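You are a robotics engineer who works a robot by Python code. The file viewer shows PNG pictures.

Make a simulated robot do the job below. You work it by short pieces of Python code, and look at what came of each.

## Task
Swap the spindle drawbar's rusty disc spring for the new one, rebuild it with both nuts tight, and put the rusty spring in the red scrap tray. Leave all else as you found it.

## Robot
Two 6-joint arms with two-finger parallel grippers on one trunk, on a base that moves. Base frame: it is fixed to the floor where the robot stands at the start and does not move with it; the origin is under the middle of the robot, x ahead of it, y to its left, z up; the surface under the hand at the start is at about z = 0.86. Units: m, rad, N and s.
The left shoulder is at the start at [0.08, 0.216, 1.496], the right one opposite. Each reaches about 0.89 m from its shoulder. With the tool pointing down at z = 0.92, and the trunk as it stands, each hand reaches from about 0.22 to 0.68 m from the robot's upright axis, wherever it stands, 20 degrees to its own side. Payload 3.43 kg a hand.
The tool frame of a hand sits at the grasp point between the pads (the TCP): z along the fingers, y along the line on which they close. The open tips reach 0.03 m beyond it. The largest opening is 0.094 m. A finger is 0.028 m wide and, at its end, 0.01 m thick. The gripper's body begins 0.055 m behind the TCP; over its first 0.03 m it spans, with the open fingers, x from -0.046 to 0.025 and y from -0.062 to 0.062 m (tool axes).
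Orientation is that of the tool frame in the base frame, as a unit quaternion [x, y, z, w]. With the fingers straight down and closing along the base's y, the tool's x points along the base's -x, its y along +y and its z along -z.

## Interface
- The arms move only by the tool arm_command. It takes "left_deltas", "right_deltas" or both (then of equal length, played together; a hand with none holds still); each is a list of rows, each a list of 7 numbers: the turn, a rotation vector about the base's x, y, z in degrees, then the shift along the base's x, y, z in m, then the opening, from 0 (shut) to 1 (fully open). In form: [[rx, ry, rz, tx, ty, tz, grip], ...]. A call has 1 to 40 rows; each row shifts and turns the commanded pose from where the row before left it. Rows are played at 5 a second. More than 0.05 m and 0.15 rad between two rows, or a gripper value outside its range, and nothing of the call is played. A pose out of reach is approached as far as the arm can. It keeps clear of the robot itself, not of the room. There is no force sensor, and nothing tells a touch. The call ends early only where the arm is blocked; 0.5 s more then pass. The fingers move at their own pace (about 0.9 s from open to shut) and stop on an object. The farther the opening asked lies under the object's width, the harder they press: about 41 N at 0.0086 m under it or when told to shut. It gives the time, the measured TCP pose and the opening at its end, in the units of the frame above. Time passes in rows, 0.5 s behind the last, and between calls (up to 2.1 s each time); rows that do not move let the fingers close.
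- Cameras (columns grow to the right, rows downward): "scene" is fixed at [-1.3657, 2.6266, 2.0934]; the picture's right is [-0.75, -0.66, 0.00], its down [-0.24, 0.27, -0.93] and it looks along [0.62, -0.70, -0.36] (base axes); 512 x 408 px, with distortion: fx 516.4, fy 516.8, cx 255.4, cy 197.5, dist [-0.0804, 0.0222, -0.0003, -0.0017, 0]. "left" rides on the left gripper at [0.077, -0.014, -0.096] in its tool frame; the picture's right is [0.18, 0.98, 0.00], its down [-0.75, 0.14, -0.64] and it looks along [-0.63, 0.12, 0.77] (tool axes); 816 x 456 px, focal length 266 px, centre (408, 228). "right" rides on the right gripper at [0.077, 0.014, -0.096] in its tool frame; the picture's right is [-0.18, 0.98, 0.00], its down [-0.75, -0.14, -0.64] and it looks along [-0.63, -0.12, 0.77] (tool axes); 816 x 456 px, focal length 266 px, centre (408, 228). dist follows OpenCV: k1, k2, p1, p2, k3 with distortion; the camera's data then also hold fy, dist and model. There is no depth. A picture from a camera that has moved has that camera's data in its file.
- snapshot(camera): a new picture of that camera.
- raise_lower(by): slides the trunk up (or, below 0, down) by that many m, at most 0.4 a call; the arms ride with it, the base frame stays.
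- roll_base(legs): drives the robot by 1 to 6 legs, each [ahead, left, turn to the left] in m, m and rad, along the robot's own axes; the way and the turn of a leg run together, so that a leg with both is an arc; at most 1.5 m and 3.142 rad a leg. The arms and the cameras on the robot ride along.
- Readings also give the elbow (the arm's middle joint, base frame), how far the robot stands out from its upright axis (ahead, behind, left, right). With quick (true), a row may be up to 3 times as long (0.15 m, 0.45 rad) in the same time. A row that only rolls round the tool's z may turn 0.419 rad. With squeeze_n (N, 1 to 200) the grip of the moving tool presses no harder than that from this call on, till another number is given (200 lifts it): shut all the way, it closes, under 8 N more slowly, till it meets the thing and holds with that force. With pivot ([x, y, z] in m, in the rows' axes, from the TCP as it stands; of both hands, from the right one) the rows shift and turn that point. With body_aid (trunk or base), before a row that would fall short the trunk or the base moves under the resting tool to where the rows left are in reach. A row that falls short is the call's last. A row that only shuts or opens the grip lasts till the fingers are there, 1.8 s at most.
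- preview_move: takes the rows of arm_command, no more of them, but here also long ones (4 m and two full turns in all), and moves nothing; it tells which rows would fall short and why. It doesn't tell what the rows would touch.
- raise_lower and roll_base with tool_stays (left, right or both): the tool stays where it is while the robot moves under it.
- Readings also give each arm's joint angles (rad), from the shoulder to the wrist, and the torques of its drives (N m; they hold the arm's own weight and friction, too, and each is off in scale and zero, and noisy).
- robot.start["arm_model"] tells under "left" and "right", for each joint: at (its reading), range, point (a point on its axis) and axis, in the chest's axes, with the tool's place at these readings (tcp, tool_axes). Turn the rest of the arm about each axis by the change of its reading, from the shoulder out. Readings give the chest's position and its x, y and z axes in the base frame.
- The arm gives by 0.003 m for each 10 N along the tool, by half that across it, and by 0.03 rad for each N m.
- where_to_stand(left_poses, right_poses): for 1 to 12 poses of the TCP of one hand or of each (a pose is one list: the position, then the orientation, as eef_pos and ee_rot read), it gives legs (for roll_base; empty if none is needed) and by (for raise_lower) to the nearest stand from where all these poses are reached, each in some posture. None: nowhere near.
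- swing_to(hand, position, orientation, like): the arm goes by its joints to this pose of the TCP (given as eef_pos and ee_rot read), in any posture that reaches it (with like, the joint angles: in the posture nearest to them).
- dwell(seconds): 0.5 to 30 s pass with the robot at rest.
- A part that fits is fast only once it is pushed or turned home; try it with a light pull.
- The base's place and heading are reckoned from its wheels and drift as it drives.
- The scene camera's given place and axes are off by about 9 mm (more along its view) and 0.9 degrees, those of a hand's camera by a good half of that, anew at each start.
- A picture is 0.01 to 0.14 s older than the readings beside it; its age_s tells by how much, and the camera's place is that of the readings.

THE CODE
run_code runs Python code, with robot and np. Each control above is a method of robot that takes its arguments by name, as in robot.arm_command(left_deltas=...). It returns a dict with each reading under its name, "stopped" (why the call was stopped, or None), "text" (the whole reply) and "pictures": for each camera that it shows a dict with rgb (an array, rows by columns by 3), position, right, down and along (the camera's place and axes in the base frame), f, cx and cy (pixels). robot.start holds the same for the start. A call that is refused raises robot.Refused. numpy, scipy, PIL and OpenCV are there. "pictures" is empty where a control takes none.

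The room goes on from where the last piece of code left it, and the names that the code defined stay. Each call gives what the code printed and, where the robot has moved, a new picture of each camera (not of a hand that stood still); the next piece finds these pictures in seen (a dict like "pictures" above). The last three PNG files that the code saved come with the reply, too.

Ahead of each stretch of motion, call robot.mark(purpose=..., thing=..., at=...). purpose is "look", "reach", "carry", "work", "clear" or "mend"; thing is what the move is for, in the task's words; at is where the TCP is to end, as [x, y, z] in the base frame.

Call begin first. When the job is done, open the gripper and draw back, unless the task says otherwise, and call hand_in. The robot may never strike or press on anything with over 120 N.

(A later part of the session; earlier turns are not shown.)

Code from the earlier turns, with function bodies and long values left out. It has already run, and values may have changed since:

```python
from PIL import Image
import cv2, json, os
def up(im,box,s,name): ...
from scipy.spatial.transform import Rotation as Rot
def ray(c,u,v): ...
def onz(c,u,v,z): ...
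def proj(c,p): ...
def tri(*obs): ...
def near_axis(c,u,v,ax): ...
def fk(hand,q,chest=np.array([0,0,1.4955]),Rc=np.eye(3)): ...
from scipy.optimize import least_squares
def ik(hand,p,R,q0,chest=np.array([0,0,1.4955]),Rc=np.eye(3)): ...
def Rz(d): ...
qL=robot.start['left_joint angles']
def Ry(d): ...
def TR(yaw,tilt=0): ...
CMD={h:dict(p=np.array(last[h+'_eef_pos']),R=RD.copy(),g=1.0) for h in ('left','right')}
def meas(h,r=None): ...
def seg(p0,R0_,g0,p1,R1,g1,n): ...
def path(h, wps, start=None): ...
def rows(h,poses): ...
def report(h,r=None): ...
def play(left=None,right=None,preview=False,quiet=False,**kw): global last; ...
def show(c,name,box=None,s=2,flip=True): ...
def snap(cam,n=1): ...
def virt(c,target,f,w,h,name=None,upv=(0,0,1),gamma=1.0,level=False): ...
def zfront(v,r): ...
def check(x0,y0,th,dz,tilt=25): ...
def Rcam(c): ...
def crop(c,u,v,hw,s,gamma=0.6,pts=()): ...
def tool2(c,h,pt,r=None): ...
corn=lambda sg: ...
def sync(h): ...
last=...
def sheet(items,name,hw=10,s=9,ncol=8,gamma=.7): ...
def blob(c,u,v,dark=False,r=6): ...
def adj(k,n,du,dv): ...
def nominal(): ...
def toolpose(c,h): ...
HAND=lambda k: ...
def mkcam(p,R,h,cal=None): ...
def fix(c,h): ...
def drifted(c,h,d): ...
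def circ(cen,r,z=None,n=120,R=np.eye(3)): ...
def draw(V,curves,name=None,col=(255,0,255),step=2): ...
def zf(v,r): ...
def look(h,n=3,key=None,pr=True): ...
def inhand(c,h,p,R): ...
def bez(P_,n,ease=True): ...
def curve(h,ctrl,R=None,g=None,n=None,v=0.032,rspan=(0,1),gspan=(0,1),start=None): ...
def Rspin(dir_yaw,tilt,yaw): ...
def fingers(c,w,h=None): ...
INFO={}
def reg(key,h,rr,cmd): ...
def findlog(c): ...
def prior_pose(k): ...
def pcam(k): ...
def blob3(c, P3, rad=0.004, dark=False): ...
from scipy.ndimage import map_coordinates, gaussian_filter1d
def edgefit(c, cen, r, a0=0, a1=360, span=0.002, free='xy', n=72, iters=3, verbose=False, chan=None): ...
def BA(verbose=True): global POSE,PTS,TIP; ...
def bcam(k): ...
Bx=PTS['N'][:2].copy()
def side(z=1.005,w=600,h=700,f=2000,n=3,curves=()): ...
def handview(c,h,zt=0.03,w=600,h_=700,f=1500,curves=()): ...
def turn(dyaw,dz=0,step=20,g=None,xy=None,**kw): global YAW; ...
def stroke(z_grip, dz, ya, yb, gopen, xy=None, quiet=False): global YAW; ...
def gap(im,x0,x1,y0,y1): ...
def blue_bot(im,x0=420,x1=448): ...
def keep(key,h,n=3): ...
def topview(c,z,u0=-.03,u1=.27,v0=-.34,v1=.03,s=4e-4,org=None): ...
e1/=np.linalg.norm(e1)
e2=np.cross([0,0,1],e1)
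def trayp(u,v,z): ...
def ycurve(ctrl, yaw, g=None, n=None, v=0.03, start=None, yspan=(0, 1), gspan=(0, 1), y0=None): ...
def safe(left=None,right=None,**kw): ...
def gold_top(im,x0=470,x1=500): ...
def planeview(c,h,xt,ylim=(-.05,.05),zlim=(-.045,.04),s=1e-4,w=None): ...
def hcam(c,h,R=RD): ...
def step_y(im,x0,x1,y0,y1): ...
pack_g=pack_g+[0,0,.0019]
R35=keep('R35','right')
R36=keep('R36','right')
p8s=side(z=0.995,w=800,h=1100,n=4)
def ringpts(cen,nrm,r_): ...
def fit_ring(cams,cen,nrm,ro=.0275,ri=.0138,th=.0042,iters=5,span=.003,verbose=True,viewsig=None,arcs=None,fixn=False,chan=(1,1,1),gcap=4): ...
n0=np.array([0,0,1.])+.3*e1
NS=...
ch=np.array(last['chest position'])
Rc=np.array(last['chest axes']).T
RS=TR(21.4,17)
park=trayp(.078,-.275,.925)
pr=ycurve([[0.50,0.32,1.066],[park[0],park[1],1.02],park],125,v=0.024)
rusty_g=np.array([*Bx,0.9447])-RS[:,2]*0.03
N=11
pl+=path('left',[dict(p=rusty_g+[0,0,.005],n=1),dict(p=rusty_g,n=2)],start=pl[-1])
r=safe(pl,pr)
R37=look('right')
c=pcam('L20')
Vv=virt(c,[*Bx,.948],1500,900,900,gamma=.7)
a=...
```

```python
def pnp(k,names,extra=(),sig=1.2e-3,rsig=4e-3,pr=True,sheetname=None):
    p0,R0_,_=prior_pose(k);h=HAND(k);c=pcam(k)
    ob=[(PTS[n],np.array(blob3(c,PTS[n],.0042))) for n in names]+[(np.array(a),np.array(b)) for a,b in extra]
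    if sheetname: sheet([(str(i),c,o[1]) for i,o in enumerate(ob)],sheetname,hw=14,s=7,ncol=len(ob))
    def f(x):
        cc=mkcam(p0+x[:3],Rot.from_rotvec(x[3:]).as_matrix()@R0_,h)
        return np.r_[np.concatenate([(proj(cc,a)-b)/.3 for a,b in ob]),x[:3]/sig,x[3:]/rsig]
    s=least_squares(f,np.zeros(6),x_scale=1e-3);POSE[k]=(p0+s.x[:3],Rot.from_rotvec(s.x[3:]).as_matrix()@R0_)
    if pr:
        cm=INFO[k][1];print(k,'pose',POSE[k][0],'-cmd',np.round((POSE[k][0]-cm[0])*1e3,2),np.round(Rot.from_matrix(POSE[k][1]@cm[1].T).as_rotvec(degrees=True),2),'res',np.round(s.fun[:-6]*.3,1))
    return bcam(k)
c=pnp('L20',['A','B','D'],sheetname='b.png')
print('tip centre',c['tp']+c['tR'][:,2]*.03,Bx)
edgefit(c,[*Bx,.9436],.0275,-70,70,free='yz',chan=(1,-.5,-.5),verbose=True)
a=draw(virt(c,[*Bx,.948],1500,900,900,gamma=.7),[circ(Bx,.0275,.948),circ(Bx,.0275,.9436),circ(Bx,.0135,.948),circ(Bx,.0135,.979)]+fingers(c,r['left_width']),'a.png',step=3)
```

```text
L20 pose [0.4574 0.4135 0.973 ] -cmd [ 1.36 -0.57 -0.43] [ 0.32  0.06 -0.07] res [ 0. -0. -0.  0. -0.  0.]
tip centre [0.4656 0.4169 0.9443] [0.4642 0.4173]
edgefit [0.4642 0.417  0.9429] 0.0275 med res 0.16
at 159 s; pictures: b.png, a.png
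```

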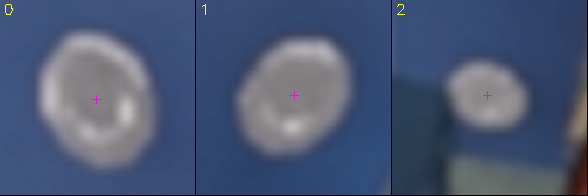

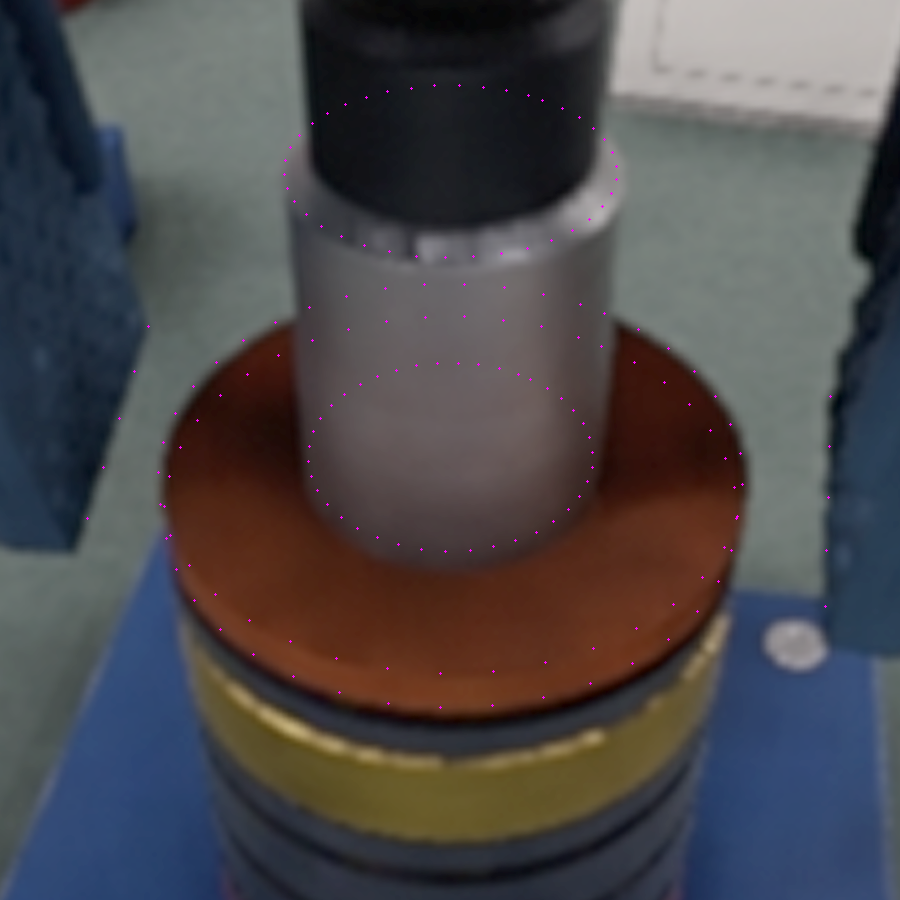

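```python
r=play(left=[(rusty_g,RS,0)],squeeze_n=35)
L21=keep('L21','left',5)
robot.mark(purpose='carry',thing='rusty disc spring to the red scrap tray',at=[0.655,0.715,0.90])
r=play(left=path('left',[dict(p=rusty_g+[0,0,.010],n=2)]))
L22=keep('L22','left',5)
def hv(c,R=RS,h='left',zt=.028,f=1300,w=750,h_=750,curves=(),gamma=.7):
    return draw(virt(hcam(c,h,R),R[:,2]*zt,f,w,h_,gamma=gamma),curves,step=3)
Image.fromarray(np.hstack([hv(L21),hv(L22)])).save('a.png')
```

```text
left p [0.4573 0.4153 0.9718] err mm [ 1.2  1.2 -1.6] rot err deg [0.27 0.08 0.08] w 0.055 q [-0.216, 0.023, 0.0, 1.894, -0.187, -1.677, 0.613] tau [-1.46, 14.07, 0.79, 6.23, 0.38, 0.29, -0.05]
left true p [0.4574 0.4148 0.9729] -cmd mm [ 1.34  0.65 -0.53] rot deg [0.35 0.03 0.1 ]
left p [0.4581 0.4138 0.9814] err mm [ 2.  -0.3 -2. ] rot err deg [0.27 0.08 0.08] w 0.055 q [-0.215, 0.028, 0.0, 1.918, -0.185, -1.707, 0.607] tau [-2.09, 15.68, 0.57, 5.97, 0.37, 0.3, -0.07]
left true p [0.4572 0.4144 0.9816] -cmd mm [ 1.16  0.34 -1.76] rot deg [ 0.3  -0.05  0.07]
at 161 s; pictures: scene, left, a.png
```

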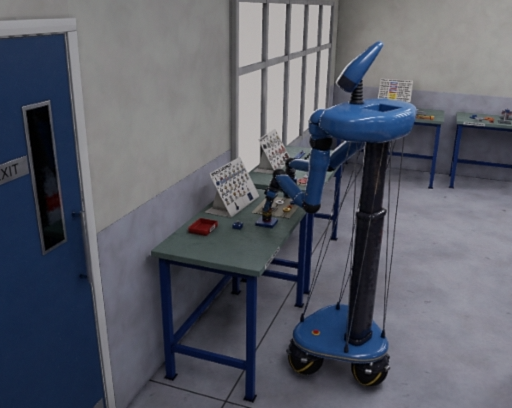

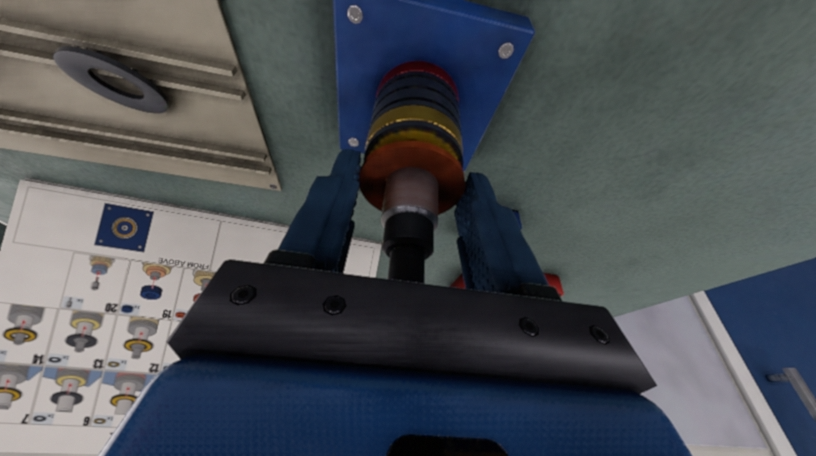

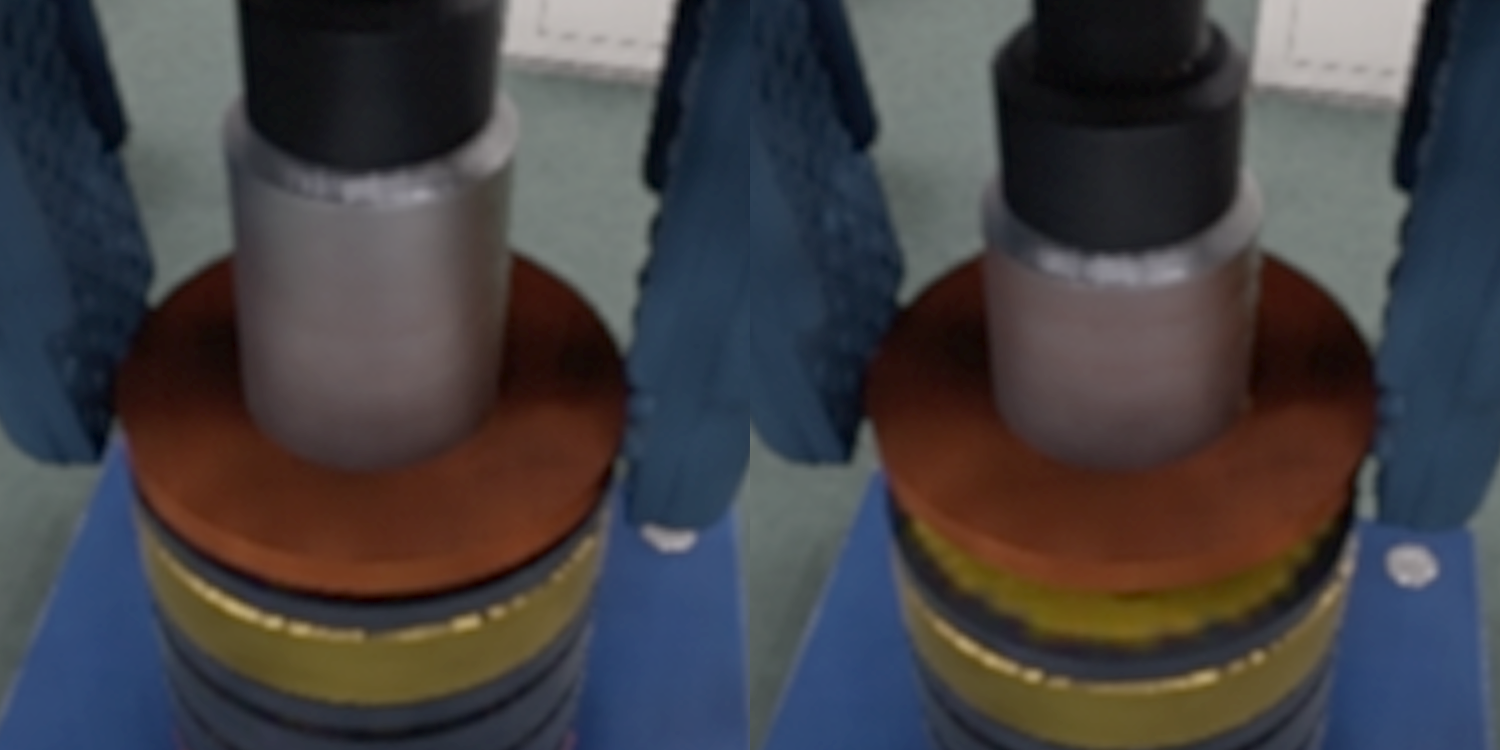

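```python
def tview(c,z,cen,half=.11,s=4e-4):
    Vv,Uu=np.meshgrid(np.arange(half,-half,-s),np.arange(half,-half,-s))
    Pw=np.array(cen)+Uu[...,None]*e1+Vv[...,None]*e2;Pw[...,2]=z
    uv=proj(c,Pw).astype(np.float32);o=cv2.remap(c['rgb'],uv[...,0],uv[...,1],cv2.INTER_CUBIC);o=(255*(o/255.)**.7).astype(np.uint8)
    n=o.shape[0]
    for k in np.arange(-.1,.101,.05): o[int(n/2-k/s),::6]=(255,255,0);o[::6,int(n/2-k/s)]=(255,255,0)
    return o
TC=np.array([0.682,0.742,0])
Image.fromarray(np.hstack([tview(c_,.896,TC) for c_ in (bcam('L8'),bcam('L12'),pcam('R36'))])).save('a.png')
```

```text
at 161 s; pictures: a.png
```

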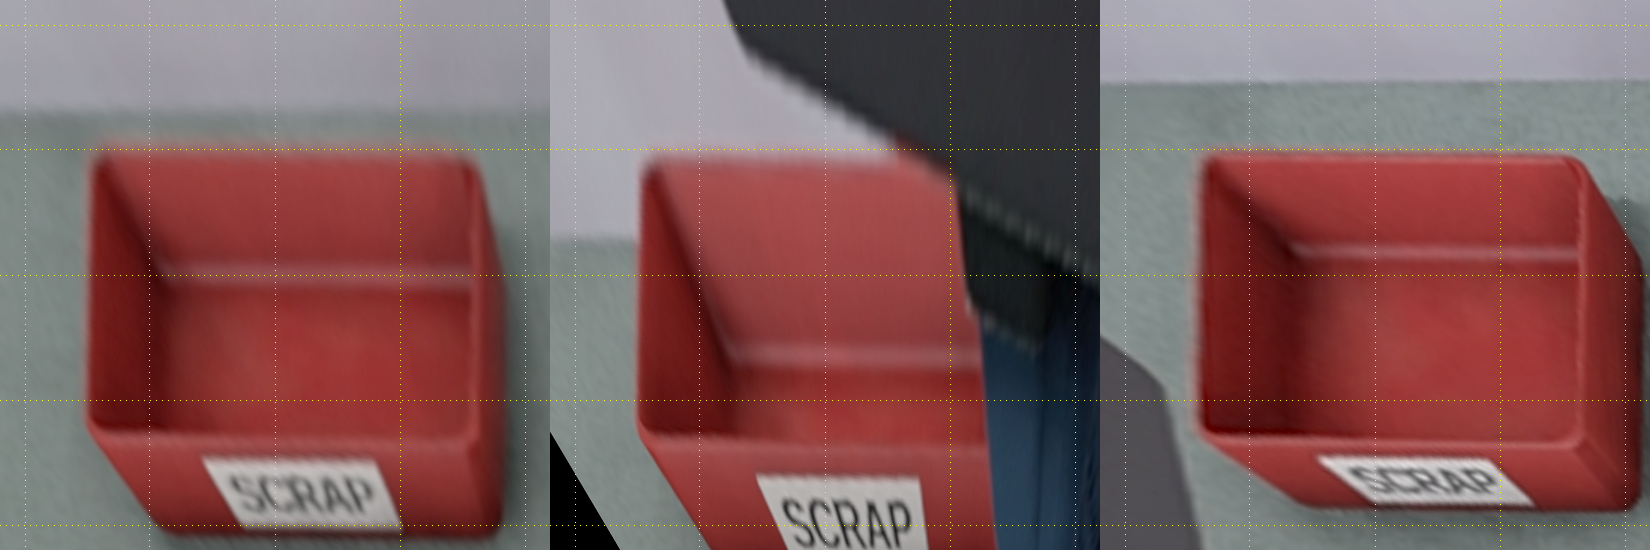

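```python
RT=TR(21.4,25)
scrap=TC-0.018*e1-0.015*e2;scrap[2]=0.8745;scrap_p=scrap-RT[:,2]*.03;print(scrap_p)
pl=path('left',[dict(p=rusty_g+[0,0,.04],n=3),dict(p=rusty_g+[0,0,.080],n=2)])
pl+=curve('left',[[0.52,0.53,1.065],[scrap_p[0],scrap_p[1],1.02],scrap_p+[0,0,.012]],R=RT,start=pl[-1],v=.03)
pl+=path('left',[dict(p=scrap_p,n=2)],start=pl[-1])
r=safe(pl)
L23=keep('L23','left',5)
Image.fromarray(hv(L23,f=900,w=1000,h_=800)).save('a.png')
```

```text
[0.6589 0.7168 0.9017]
left p [0.6589 0.7151 0.9022] err mm [-0.  -1.7  0.5] rot err deg [-0.01 -0.16  0.08] w 0.055 q [0.424, 0.67, 0.0, 0.672, -0.005, -0.902, 0.019] tau [-1.05, 29.72, 0.53, 5.63, 0.02, 0.35, -0.02]
left true p [0.6607 0.7155 0.9031] -cmd mm [ 1.76 -1.3   1.39] rot deg [-0.12 -0.24  0.07]
at 166 s; pictures: scene, left, a.png
```

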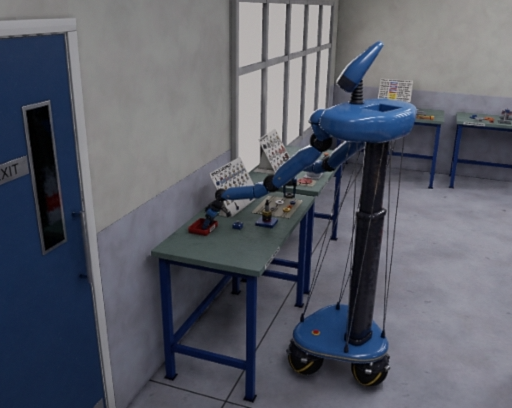

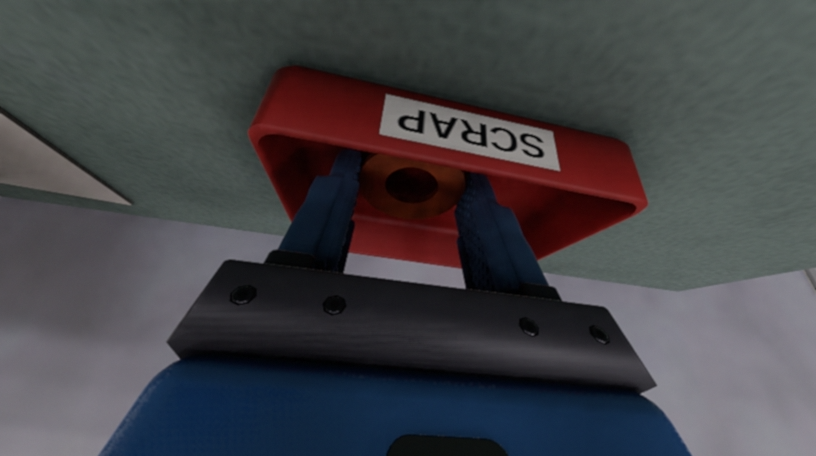

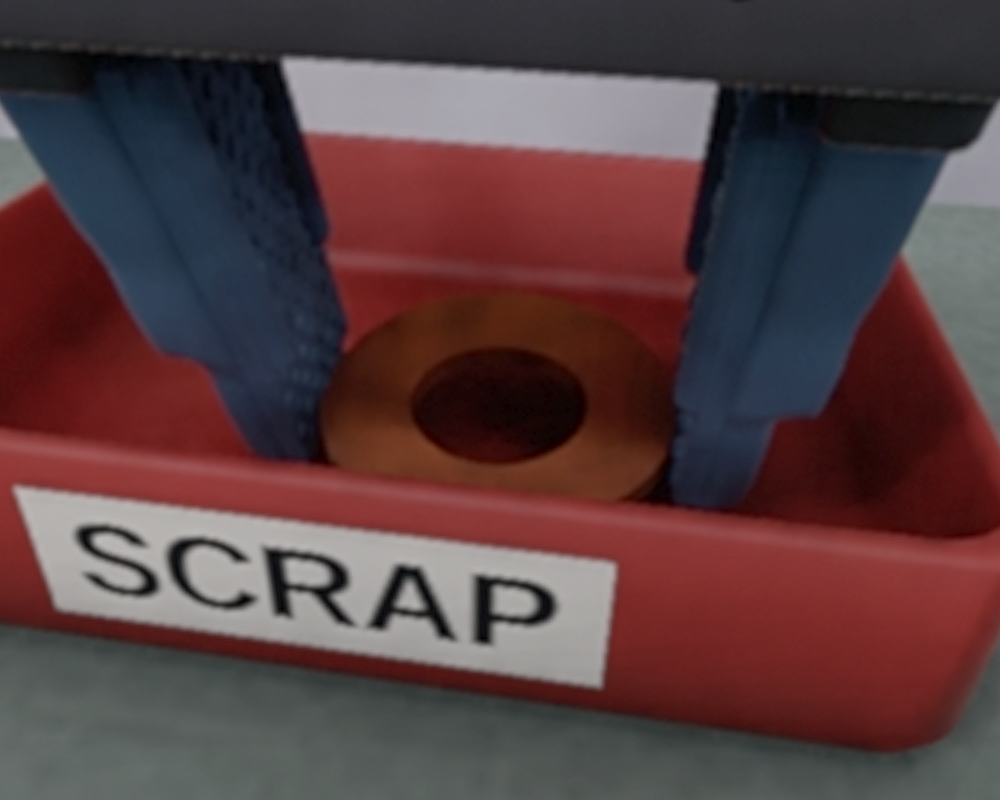

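```python
scrap_p=scrap_p+[0,0,-.003]
r=play(left=[(scrap_p,RT,0),(scrap_p,RT,0.73)],quiet=True)
L24=keep('L24','left',3)
RN=TR(21.4,0);new_h=np.array([0.5725,0.232,0.918])
robot.mark(purpose='reach',thing='new disc spring',at=[0.5725,0.232,0.902])
pl=path('left',[dict(p=scrap_p+[-0.004,-0.002,.022],n=1),dict(p=scrap_p+[-0.008,-0.004,.05],n=1)])
pl+=curve('left',[[0.63,0.66,1.04],[0.60,0.42,1.06],[0.5725,0.24,1.03],new_h],R=RN,start=pl[-1],v=.033)
print([np.round(p[0],3).tolist() for p in pl[::2]])
r=safe(pl)
L25=keep('L25','left',6)
c=pcam('L25');Vv=virt(c,NS[0],1500,900,800,gamma=.7)
a=draw(Vv,[ringpts(NS[0],NS[1],r_) for r_ in (.0275,.0138)]+[np.array([trayp(u,v,.872) for v in np.linspace(-.14,-.02,80)]) for u in (.109,.127)],step=3)
Image.fromarray(np.hstack([a,hv(L24,f=900,w=700,h_=800)])).save('a.png')
```

```text
left true p [0.6602 0.7156 0.9004] -cmd mm [ 1.31 -1.28  1.74] rot deg [-0.07 -0.06  0.05]
[[0.655, 0.715, 0.921], [0.647, 0.702, 0.963], [0.638, 0.662, 0.993], [0.626, 0.598, 1.016], [0.614, 0.521, 1.029], [0.602, 0.439, 1.032], [0.59, 0.359, 1.022], [0.58, 0.289, 0.997], [0.574, 0.244, 0.957], [0.572, 0.232, 0.918]]
left p [0.5725 0.2304 0.9184] err mm [ 0.  -1.6  0.4] rot err deg [ 0.13 -0.09  0.16] w 0.0688 q [-0.401, 0.726, 0.0, 0.688, -0.003, -1.412, 0.845] tau [-1.0, 29.56, 0.52, 5.76, 0.15, -0.28, -0.08]
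left true p [0.5738 0.2318 0.9198] -cmd mm [ 1.27 -0.24  1.8 ] rot deg [0.22 0.02 0.3 ]
at 171 s; pictures: scene, left, a.png
```

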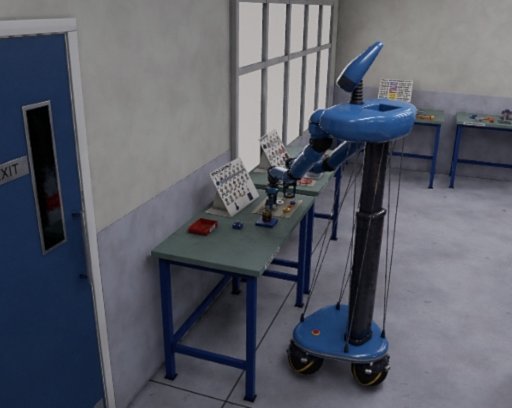

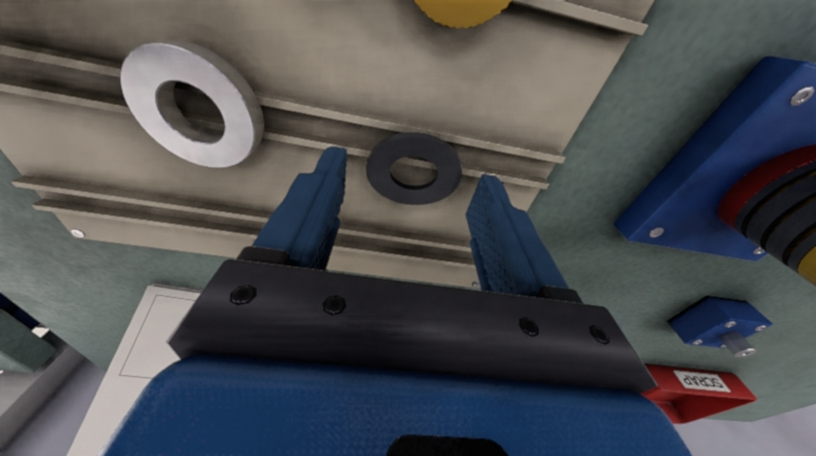

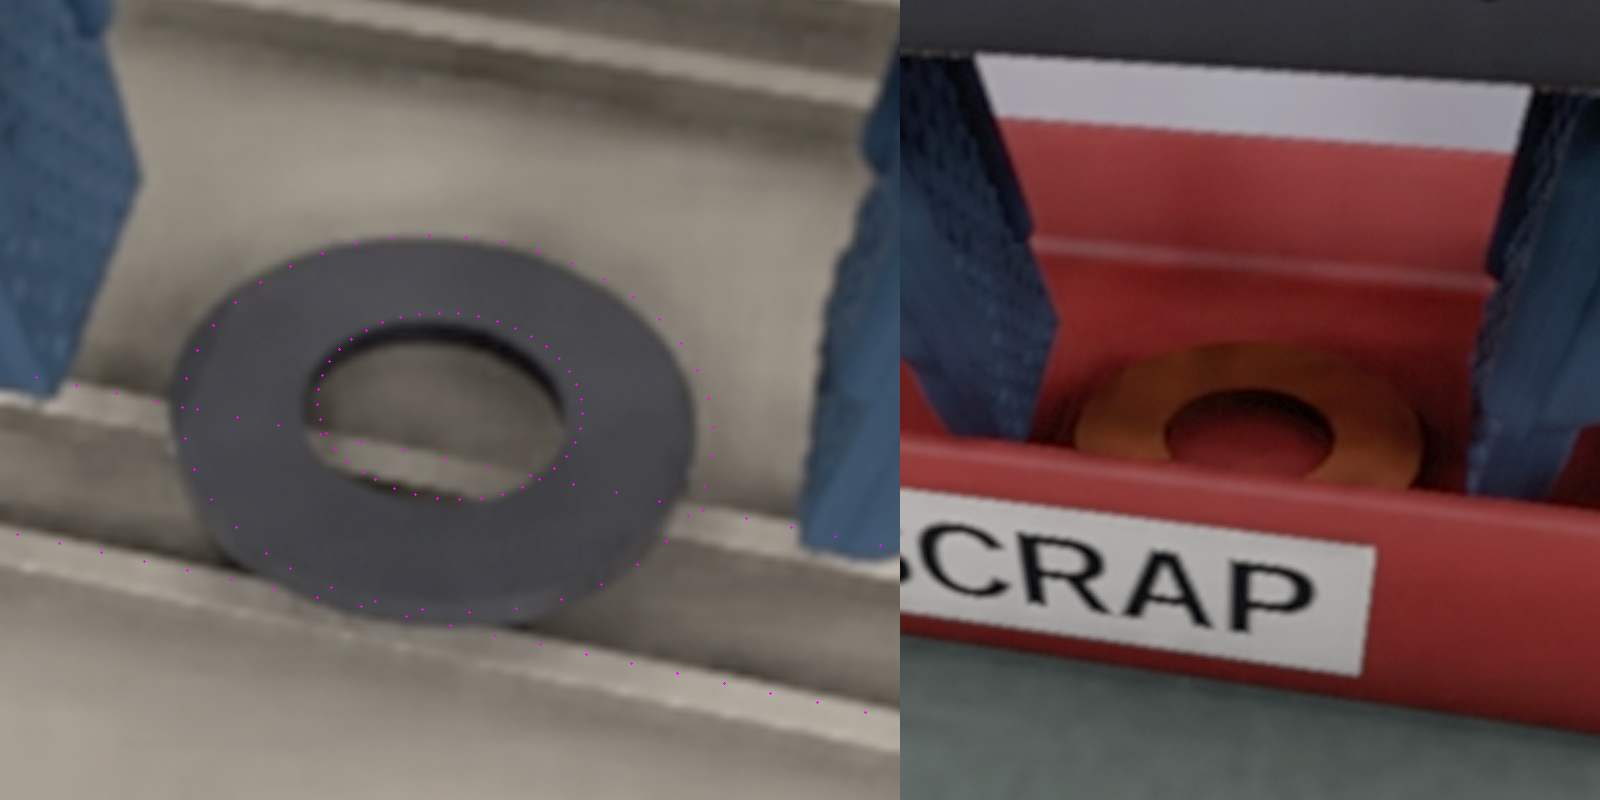

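```python
def sil_fit(cams,cen,nrm,ro=.0275,ri=.0138,th=.0042,th2=.0055,viewsig=None,name=None,masks=None,fixn=False,free_ri=False):
    cen=np.array(cen,float);nrm=np.array(nrm,float)/np.linalg.norm(nrm);a0=np.cross(nrm,[0,1,0]);a0/=np.linalg.norm(a0);b0=np.cross(nrm,a0)
    D_=[]
    for c in cams:
        uv=proj(c,ringpts(cen,nrm,ro+.008));x0,y0=np.maximum(uv.min(0).astype(int)-2,0);x1,y1=np.minimum(uv.max(0).astype(int)+3,[815,455])
        U,Vv=np.meshgrid(np.arange(x0,x1),np.arange(y0,y1));im=c['rgb'][y0:y1,x0:x1].astype(float)
        d=c['right']*((U-c['cx'])/c['f'])[...,None]+c['down']*((Vv-c['cy'])/c['f'])[...,None]+c['along'];D_.append((c,d,im))
    def alpha(c,d,ce,n,ri):
        def rad(h):
            t=((ce+h*n-c['position'])@n)/(d@n);q=c['position']+t[...,None]*d-ce-h*n;r_=np.linalg.norm(q,axis=-1);gy,gx=np.gradient(r_);return r_,np.hypot(gx,gy)+1e-9
        rs=[rad(-th*k/3) for k in range(4)];outer=np.max([(ro-r_)/g for r_,g in rs],0);r2,g2=rad(-th2)
        inner=np.maximum((rs[0][0]-ri)/rs[0][1],(r2-ri)/g2);sd=np.minimum(outer,inner)
        return sd
    def un(x): return cen+x[:3],Rot.from_rotvec(x[3]*a0*30+x[4]*b0*30).as_matrix()@nrm,ri+x[5],x[6:].reshape(-1,3)
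    x=np.zeros(6+3*len(cams))
    for band,blur in ((7,2.),(4,1.),(3,.7)):
        ce,n,r_i,of=un(x);T=[]
        for i,(c,d,im) in enumerate(D_):
            sd=alpha(c,d,ce+of[i],n,r_i);fg=im[sd>3];bg=im[(sd<-3)&(sd>-9)]
            # brightness against the local ring and ground levels, each spread from its own side of the edge
            g=im.sum(-1);sm=lambda m:cv2.GaussianBlur(g*m,(0,0),3)/(cv2.GaussianBlur(m*1.,(0,0),3)+1e-6)
            F,B_=sm(sd>band*.6),sm(sd<-band*.6);m=(np.abs(sd)<band)&(np.abs(B_-F)>25)
            T.append((m,np.clip((g-B_)/np.where(np.abs(F-B_)<1,1,F-B_),-.2,1.2)[m],np.minimum(np.abs(B_-F)/120,1)[m]))
        def f(x):
            ce,n,r_i,of=un(x);o=[]
            for i,(c,d,im) in enumerate(D_):
                m,t,w=T[i];o.append(w*(1/(1+np.exp(-np.clip(alpha(c,d,ce+of[i],n,r_i)[m]/blur*1.6,-30,30)))-t))
            return np.r_[np.concatenate(o),of.ravel()/(viewsig or 1e-6)*.5,x[3:5]*(1e6 if fixn else 0),x[5]*(0 if free_ri else 1e6)]
        so=least_squares(f,x,x_scale=1e-3,diff_step=None,loss='soft_l1',f_scale=.25,max_nfev=15);x=so.x
    ce,n,r_i,of=un(x)
    print('ring',ce,'uv',round((ce-PTS['t1'])@e1,4),round((ce-PTS['t1'])@e2,4),'tilt u,v',np.degrees(np.arcsin([n@e1,n@e2])).round(2),'ri',round(r_i,5),'rms',np.std(so.fun).round(3))
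    if name: Image.fromarray(np.hstack([draw(virt(c,ce,1300,520,520,gamma=.55),[ringpts(ce+of[i],n,ro),ringpts(ce+of[i],n,r_i),ringpts(ce+of[i]-th*n,n,ro)],step=3) for i,c in enumerate(cams[:3])])).save(name)
    return ce,n,of
n0=np.array([0,0,1.])+.31*e1
for k,c0 in (('L25',trayp(.1305,-.0785,.8768)),('R23',trayp(.1319,-.0799,.8772)),('R16',trayp(.131,-.079,.877)),('R14',trayp(.131,-.078,.877)),('R18',trayp(.133,-.076,.877)),('L20',trayp(.131,-.079,.877))):
    print(k,end=' ');sil_fit([pcam(k)],c0,n0,free_ri=True)
NS=sil_fit([pcam(k) for k in ('L25','R23','R16','R14','R18','L20')],trayp(.131,-.079,.877),n0,viewsig=.001,name='a.png',free_ri=True);print(np.round(NS[2]*1e3,1))
```

```text
L25 ring [0.5729 0.2335 0.8767] uv 0.1318 -0.0786 tilt u,v [18.13 -0.11] ri 0.01381 rms 0.159
R23 ring [0.5737 0.2325 0.877 ] uv 0.1322 -0.0799 tilt u,v [18.26  0.23] ri 0.01338 rms 0.181
R16 ring [0.5699 0.2302 0.8783] uv 0.1278 -0.0806 tilt u,v [16.27 -0.87] ri 0.0143 rms 0.192
R14 ring [0.5653 0.2423 0.8877] uv 0.1279 -0.0677 tilt u,v [20.45  2.59] ri 0.01306 rms 0.252
R18 ring [0.573  0.2508 0.8927] uv 0.1382 -0.0625 tilt u,v [19.95 -7.85] ri 0.01752 rms 0.29
L20 ring [0.557  0.2428 0.8913] uv 0.1204 -0.0642 tilt u,v [20.5  -5.99] ri 0.01997 rms 0.267
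ring [0.5745 0.2323 0.8758] uv 0.1328 -0.0804 tilt u,v [17.48 -2.13] ri 0.01423 rms 0.237
[[-1.1  1.1  0. ]
 [-0.4  0.3  0. ]
 [-7.  -4.   5.5]
 [ 0.6 -0.1 -1. ]
 [ 0.9  0.5  0.6]
 [ 1.3 -1.6 -1. ]]
at 171 s; pictures: a.png
```

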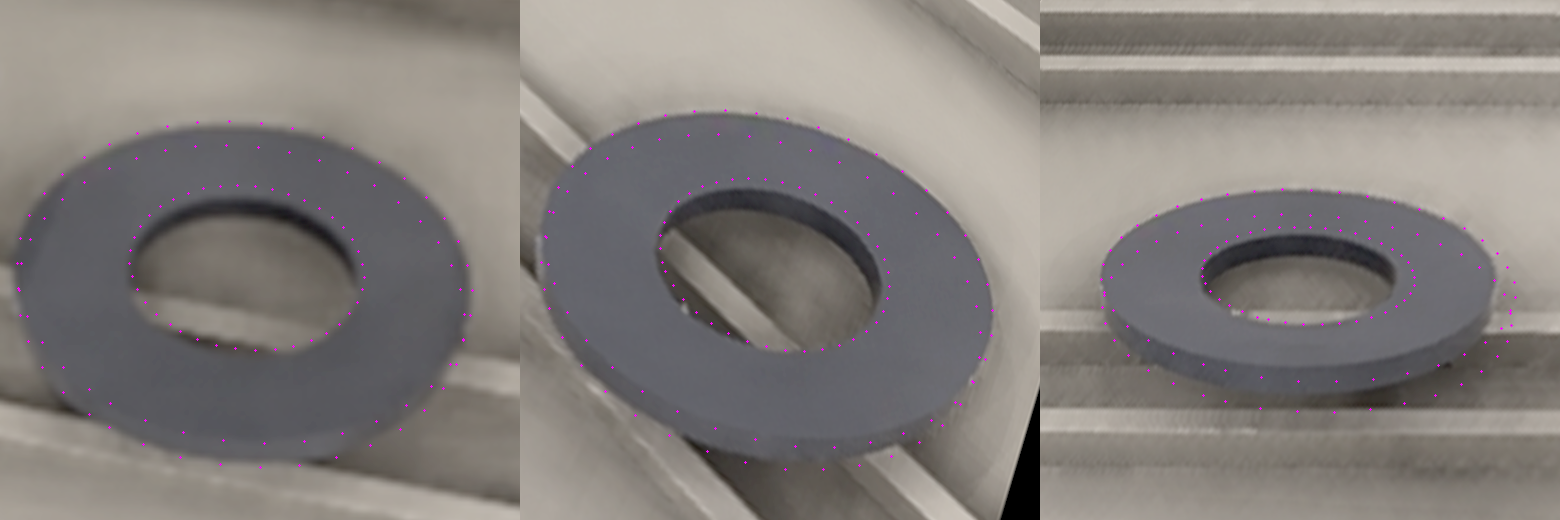

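```python
new_g=new_h+[-0.0004,0.0019,-0.0160]
r=play(left=path('left',[dict(p=new_g+[0,0,.005],n=1),dict(p=new_g,n=2)]))
L26=keep('L26','left',6)
ce,n_,_=sil_fit([hcam(L26,'left',RN)],[0.0005,0,-0.0255],n0)
print('in tool frame',RN.T@ce,RN.T@n_)
Image.fromarray(hv(L26,RN,w=900,h_=800,curves=[ringpts(ce,n_,.0275),ringpts(ce,n_,.0138),ringpts(ce-.0042*n_,n_,.0275)],gamma=.55)).save('a.png')
```

```text
left p [0.5717 0.2339 0.9018] err mm [-0.4 -0.  -0.2] rot err deg [ 0.13 -0.09  0.16] w 0.0688 q [-0.398, 0.75, 0.0, 0.583, -0.003, -1.333, 0.841] tau [-1.45, 30.69, 0.43, 5.24, 0.11, -0.13, -0.03]
left true p [0.5723 0.2336 0.9021] -cmd mm [ 0.22 -0.28  0.09] rot deg [ 0.18 -0.08  0.32]
ring [ 0.     -0.0013 -0.0243] uv -0.4873 -0.088 tilt u,v [18.66 -0.63] ri 0.0138 rms 0.174
in tool frame [ 0.0005 -0.0012  0.0243] [-0.3199 -0.0109 -0.9474]
at 172 s; pictures: scene, left, a.png
```

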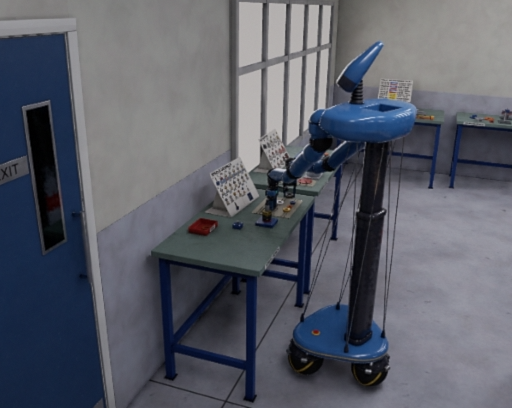

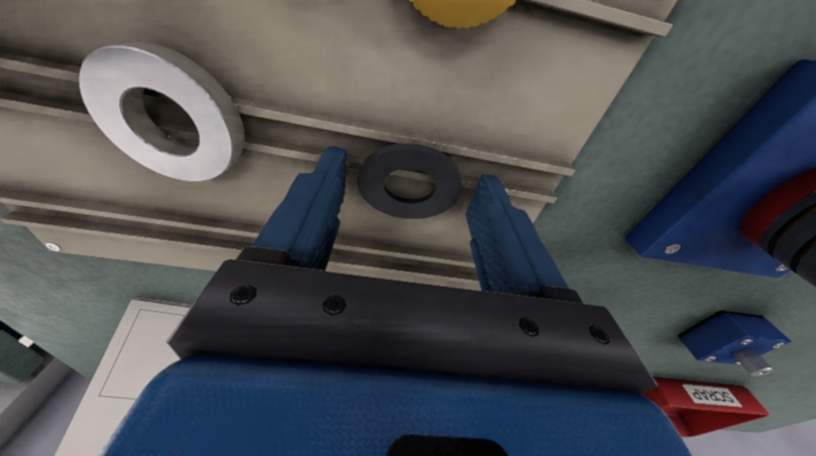

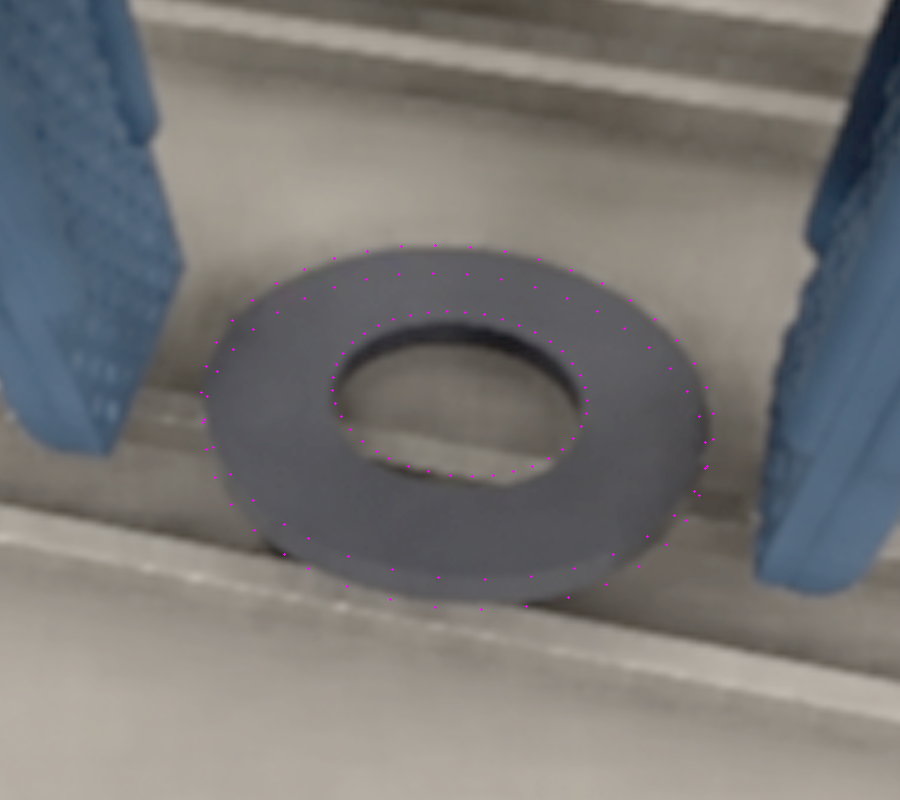

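```python
r=play(left=[(new_g+[0.0002,-0.0006,0],RN,0)],squeeze_n=35)
L27=keep('L27','left',6)
robot.mark(purpose='carry',thing='new disc spring onto the drawbar',at=list(map(float,rusty_g)))
RS2=TR(21.4,18)
above=np.array([rusty_g[0],rusty_g[1],1.054])
pl=path('left',[dict(p=CMD['left']['p']+[0,0,.012],n=1)])
pl+=curve('left',[[0.572,0.233,1.0],[0.51,0.32,1.075],above],R=RS2,start=pl[-1],v=.028,rspan=(0,.7))
print([np.round(p[0],3).tolist() for p in pl])
r=safe(pl)
L28=keep('L28','left',8)
Image.fromarray(np.hstack([hv(L27,RS2,gamma=.55),hv(L28,RS2,gamma=.55)])).save('a.png')
```

```text
left p [0.5721 0.2335 0.9017] err mm [-0.2  0.2 -0.3] rot err deg [0.11 0.02 0.16] w 0.0549 q [-0.398, 0.757, 0.0, 0.571, -0.002, -1.328, 0.841] tau [-0.96, 30.8, 0.55, 5.51, 0.12, -0.24, -0.06]
left true p [0.5731 0.2338 0.9032] -cmd mm [0.81 0.53 1.23] rot deg [0.18 0.06 0.15]
[[0.572, 0.233, 0.914], [0.572, 0.234, 0.929], [0.568, 0.239, 0.951], [0.562, 0.248, 0.975], [0.551, 0.264, 0.999], [0.537, 0.284, 1.021], [0.521, 0.308, 1.038], [0.505, 0.334, 1.049], [0.489, 0.359, 1.056], [0.475, 0.382, 1.058], [0.464, 0.401, 1.056], [0.456, 0.414, 1.054]]
left p [0.4563 0.4123 1.0536] err mm [ 0.2 -1.8 -0.4] rot err deg [-0.09 -0.04 -0.18] w 0.0549 q [-0.218, 0.089, 0.0, 2.082, -0.197, -1.913, 0.564] tau [-1.63, 16.38, 0.7, 5.29, -0.21, 0.08, -0.02]
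left true p [0.4561 0.4139 1.055 ] -cmd mm [ 0.   -0.25  1.01] rot deg [-0.23 -0.02 -0.11]
at 176 s; pictures: scene, left, a.png
```

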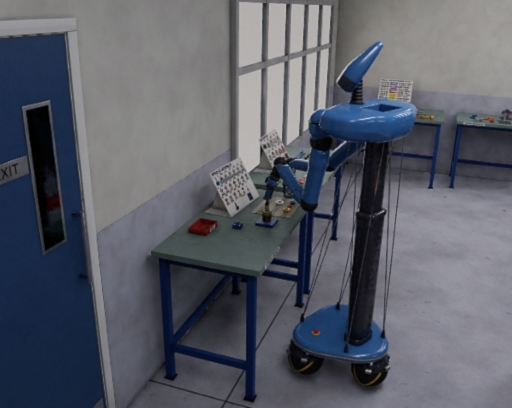

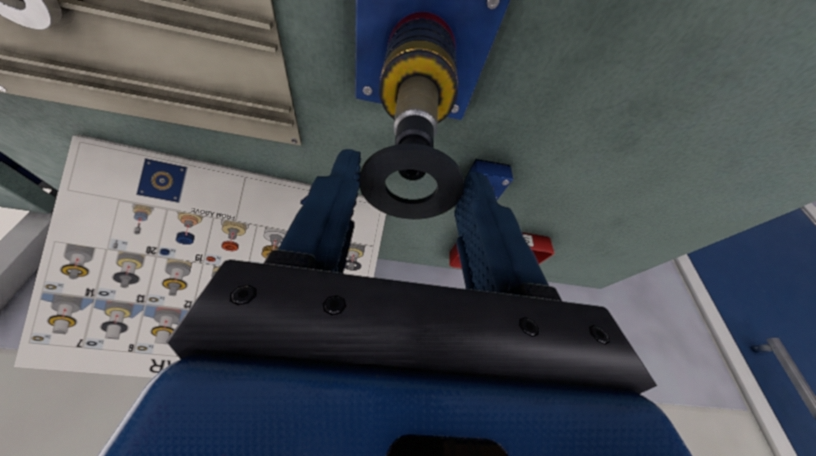

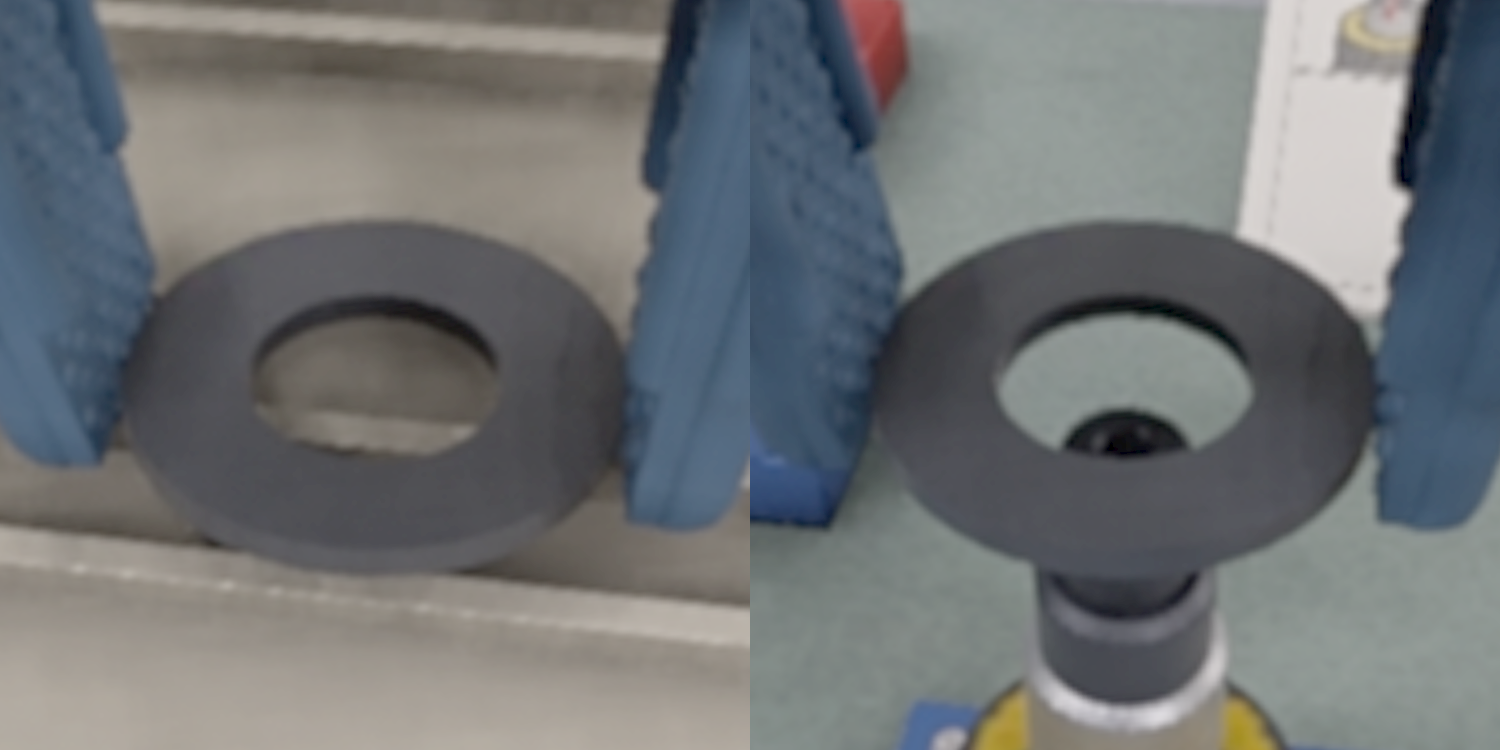

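```python
def ring2(obs,R,cen,nrm,ro=.0275,ri=.0138,th=.0042,dish=.0014,iters=5,span=.002,fixn=False):
    # obs: (camera, channel weights, list of (kind, a0, a1))
    cen=np.array(cen,float);nrm=np.array(nrm,float);K=dict(ot=(ro,0),ob=(ro,-th),it=(ri,-dish),ib=(ri,-dish-th))
    for it in range(iters):
        nrm/=np.linalg.norm(nrm);a=np.cross(nrm,[0,1,0]);a/=np.linalg.norm(a);b=np.cross(nrm,a);data=[]
        for c,chan,arcs in obs:
            d=c['position']-cen;b0=np.arctan2(d@b,d@a);im=c['rgb'].astype(float)@np.array(chan,float)
            for kind,a0,a1 in arcs:
                r_,h_=K[kind];t=b0+np.radians(np.linspace(a0,a1,max(5,int((a1-a0)/4))));E=lambda t:np.cos(t)[:,None]*a+np.sin(t)[:,None]*b
                uv=proj(c,cen+h_*nrm+r_*E(t));tg=proj(c,cen+h_*nrm+r_*E(t+.01))-uv;nr=np.c_[tg[:,1],-tg[:,0]];nr/=np.linalg.norm(nr,axis=1)[:,None]
                sp=max(2.2,span/(1+it)*c['f']/(-d@c['along']));s=np.arange(-sp,sp+.01,.05);pts=[];W=[]
                for i in range(len(t)):
                    q=uv[i]+s[:,None]*nr[i];pr_=map_coordinates(im,[q[:,1],q[:,0]],order=1,mode='nearest')
                    g=np.abs(gaussian_filter1d(pr_,12,order=1,mode='nearest'));j=np.argmax(g);pts.append(q[j]);W.append(float(4<j<len(s)-5))
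                data.append((c,r_,h_,t,np.array(pts),nr,np.array(W)))
        def un(x): return cen+x[:3],Rot.from_rotvec(x[3]*a*30+x[4]*b*30).as_matrix()
        def f(x):
            c2,Rr=un(x)
            return np.r_[np.concatenate([W*((proj(c,c2+h_*(Rr@nrm)+r_*(np.cos(t)[:,None]*(Rr@a)+np.sin(t)[:,None]*(Rr@b)))-pts)*nr).sum(1) for c,r_,h_,t,pts,nr,W in data]),x[3:5]*(1e6 if fixn else 0)]
        so=least_squares(f,np.zeros(5),loss='soft_l1',f_scale=.3,x_scale=1e-3);cen,Rr=un(so.x);nrm=Rr@nrm
    print('centre in tool',np.round(R.T@cen*1e3,2),'tilt u,v',np.degrees(np.arcsin([nrm@e1,nrm@e2])).round(2),'res',np.median(np.abs(so.fun)).round(2))
    return cen,nrm
cn=hcam(L28,'left',RS);cr2=hcam(L22,'left',RS);cr3=hcam(L23,'left',RS);cn7=hcam(L27,'left',RS)
obsN=[(cn,(1,1,1),[('ot',115,215),('ob',-70,-25),('ob',25,70),('it',-85,-40),('it',40,85),('ib',130,230)]),(cn7,(1,1,0),[('ot',115,245),('ob',-15,15)])]
obsR=[(cr2,(1,0,-1),[('ot',115,140),('ot',220,245),('ob',-60,60)]),(cr3,(0,1,0),[('ot',125,235)])]
for fx in (False,True):
    cN,nN=ring2(obsN,RS,RS@[0.0005,0,0.0243],[0,0,1],fixn=fx)
    cR,nR=ring2(obsR,RS,RS@[0.002,0,0.026],[0,0,1],fixn=fx)
    if not fx: cN0,nN0=cN,nN
cv=lambda ce,n:[ringpts(ce,n,.0275),ringpts(ce-.0014*n,n,.0138),ringpts(ce-.0042*n,n,.0275),ringpts(ce-.0056*n,n,.0138)]
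Image.fromarray(np.hstack([hv(L28,RS,gamma=.55,w=600,h_=600,curves=cv(cN0,nN0)),hv(L22,RS,gamma=.55,w=600,h_=600,curves=cv(cR,nR)),hv(L23,RS,gamma=.45,w=600,h_=600,curves=cv(cR,nR))])).save('a.png')
c=pnp('L28',['B','C','D'],sheetname='b.png');c21=pnp('L21',['A','B']);c22=pnp('L22',['A','B','D'])
print('new centre now',c['tp']+c['tR']@RS.T@cN0,'rusty centre was',c21['tp']+c21['tR']@RS.T@cR,c22['tp']+c22['tR']@RS.T@cR,Bx)
```

```text
centre in tool [-1.04  0.1  26.41] tilt u,v [ 0.77 -0.24] res 0.25
centre in tool [ 1.59  0.61 26.06] tilt u,v [-4.3   0.68] res 0.45
centre in tool [-1.47  0.17 27.32] tilt u,v [ 0. -0.] res 0.35
centre in tool [ 3.69 -0.17 21.89] tilt u,v [0. 0.] res 0.86
L28 pose [0.4546 0.413  1.0551] -cmd [-1.45 -1.07  1.09] [-0.22 -0.09  0.09] res [ 0.1 -0.5 -0.6  0.4  0.4  0.2]
L21 pose [0.4573 0.4137 0.9729] -cmd [ 1.27 -0.36 -0.52] [0.32 0.   0.04] res [-0. -0. -0.  0.]
L22 pose [0.4572 0.4138 0.9817] -cmd [ 1.17 -0.3  -1.66] [ 0.3  -0.06  0.07] res [ 0.  -0.  -0.1  0.   0.1 -0. ]
new centre now [0.4631 0.4164 1.0303] rusty centre was [0.4601 0.4148 0.9509] [0.46   0.4148 0.9597] [0.4642 0.4173]
at 176 s; pictures: a.png, b.png
```

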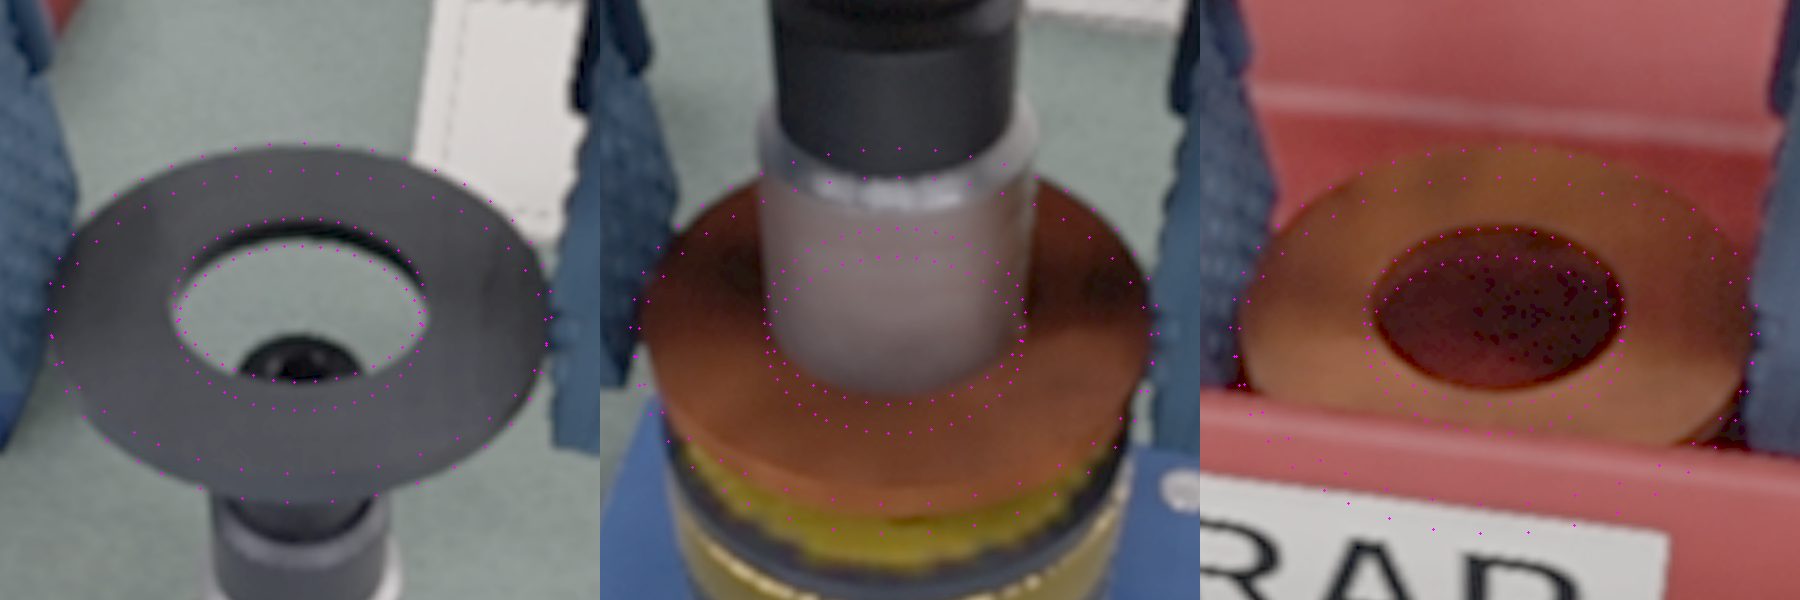

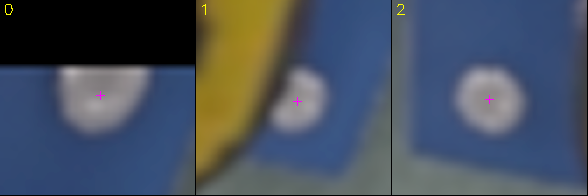

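```python
newxy=rusty_g[:2]+[0.0003,0.0001]
r=play(left=path('left',[dict(p=[*newxy,1.036],n=2),dict(p=[*newxy,1.013],n=3)]))
L29=keep('L29','left',8)
c=pnp('L29',['A','B','D'],sheetname='b.png')
ce=c['tp']+c['tR']@np.array([-.00035,.0001,.0256]);print('spring top centre',ce,'- axis mm',(ce[:2]-Bx)*1e3)
draw(virt(c,[*Bx,.985],2000,1000,1000,gamma=.55),[circ(Bx,.011,ce[2]-.0014),circ(ce-[0,0,.0014],.0138),circ(Bx,.011,.994),circ(Bx,.007,1.0155)],'a.png',step=3);
```

```text
left p [0.4561 0.4125 1.013 ] err mm [-0.3 -1.7  0. ] rot err deg [-0.09 -0.04 -0.18] w 0.0549 q [-0.216, 0.044, 0.0, 1.998, -0.19, -1.784, 0.588] tau [-1.22, 14.64, 0.5, 5.81, -0.14, 0.07, -0.01]
left true p [0.457  0.4144 1.0136] -cmd mm [0.64 0.21 0.56] rot deg [-0.19 -0.09 -0.17]
L29 pose [0.4513 0.4084 1.015 ] -cmd [-5.08 -5.81  1.98] [ 1.24 -0.88 -1.99] res [-0.1 -5.1 -2.5  2.7  3.4  3.6]
spring top centre [0.4594 0.4117 0.9909] - axis mm [-4.8255 -5.5573]
at 177 s; pictures: scene, left, b.png, a.png
```

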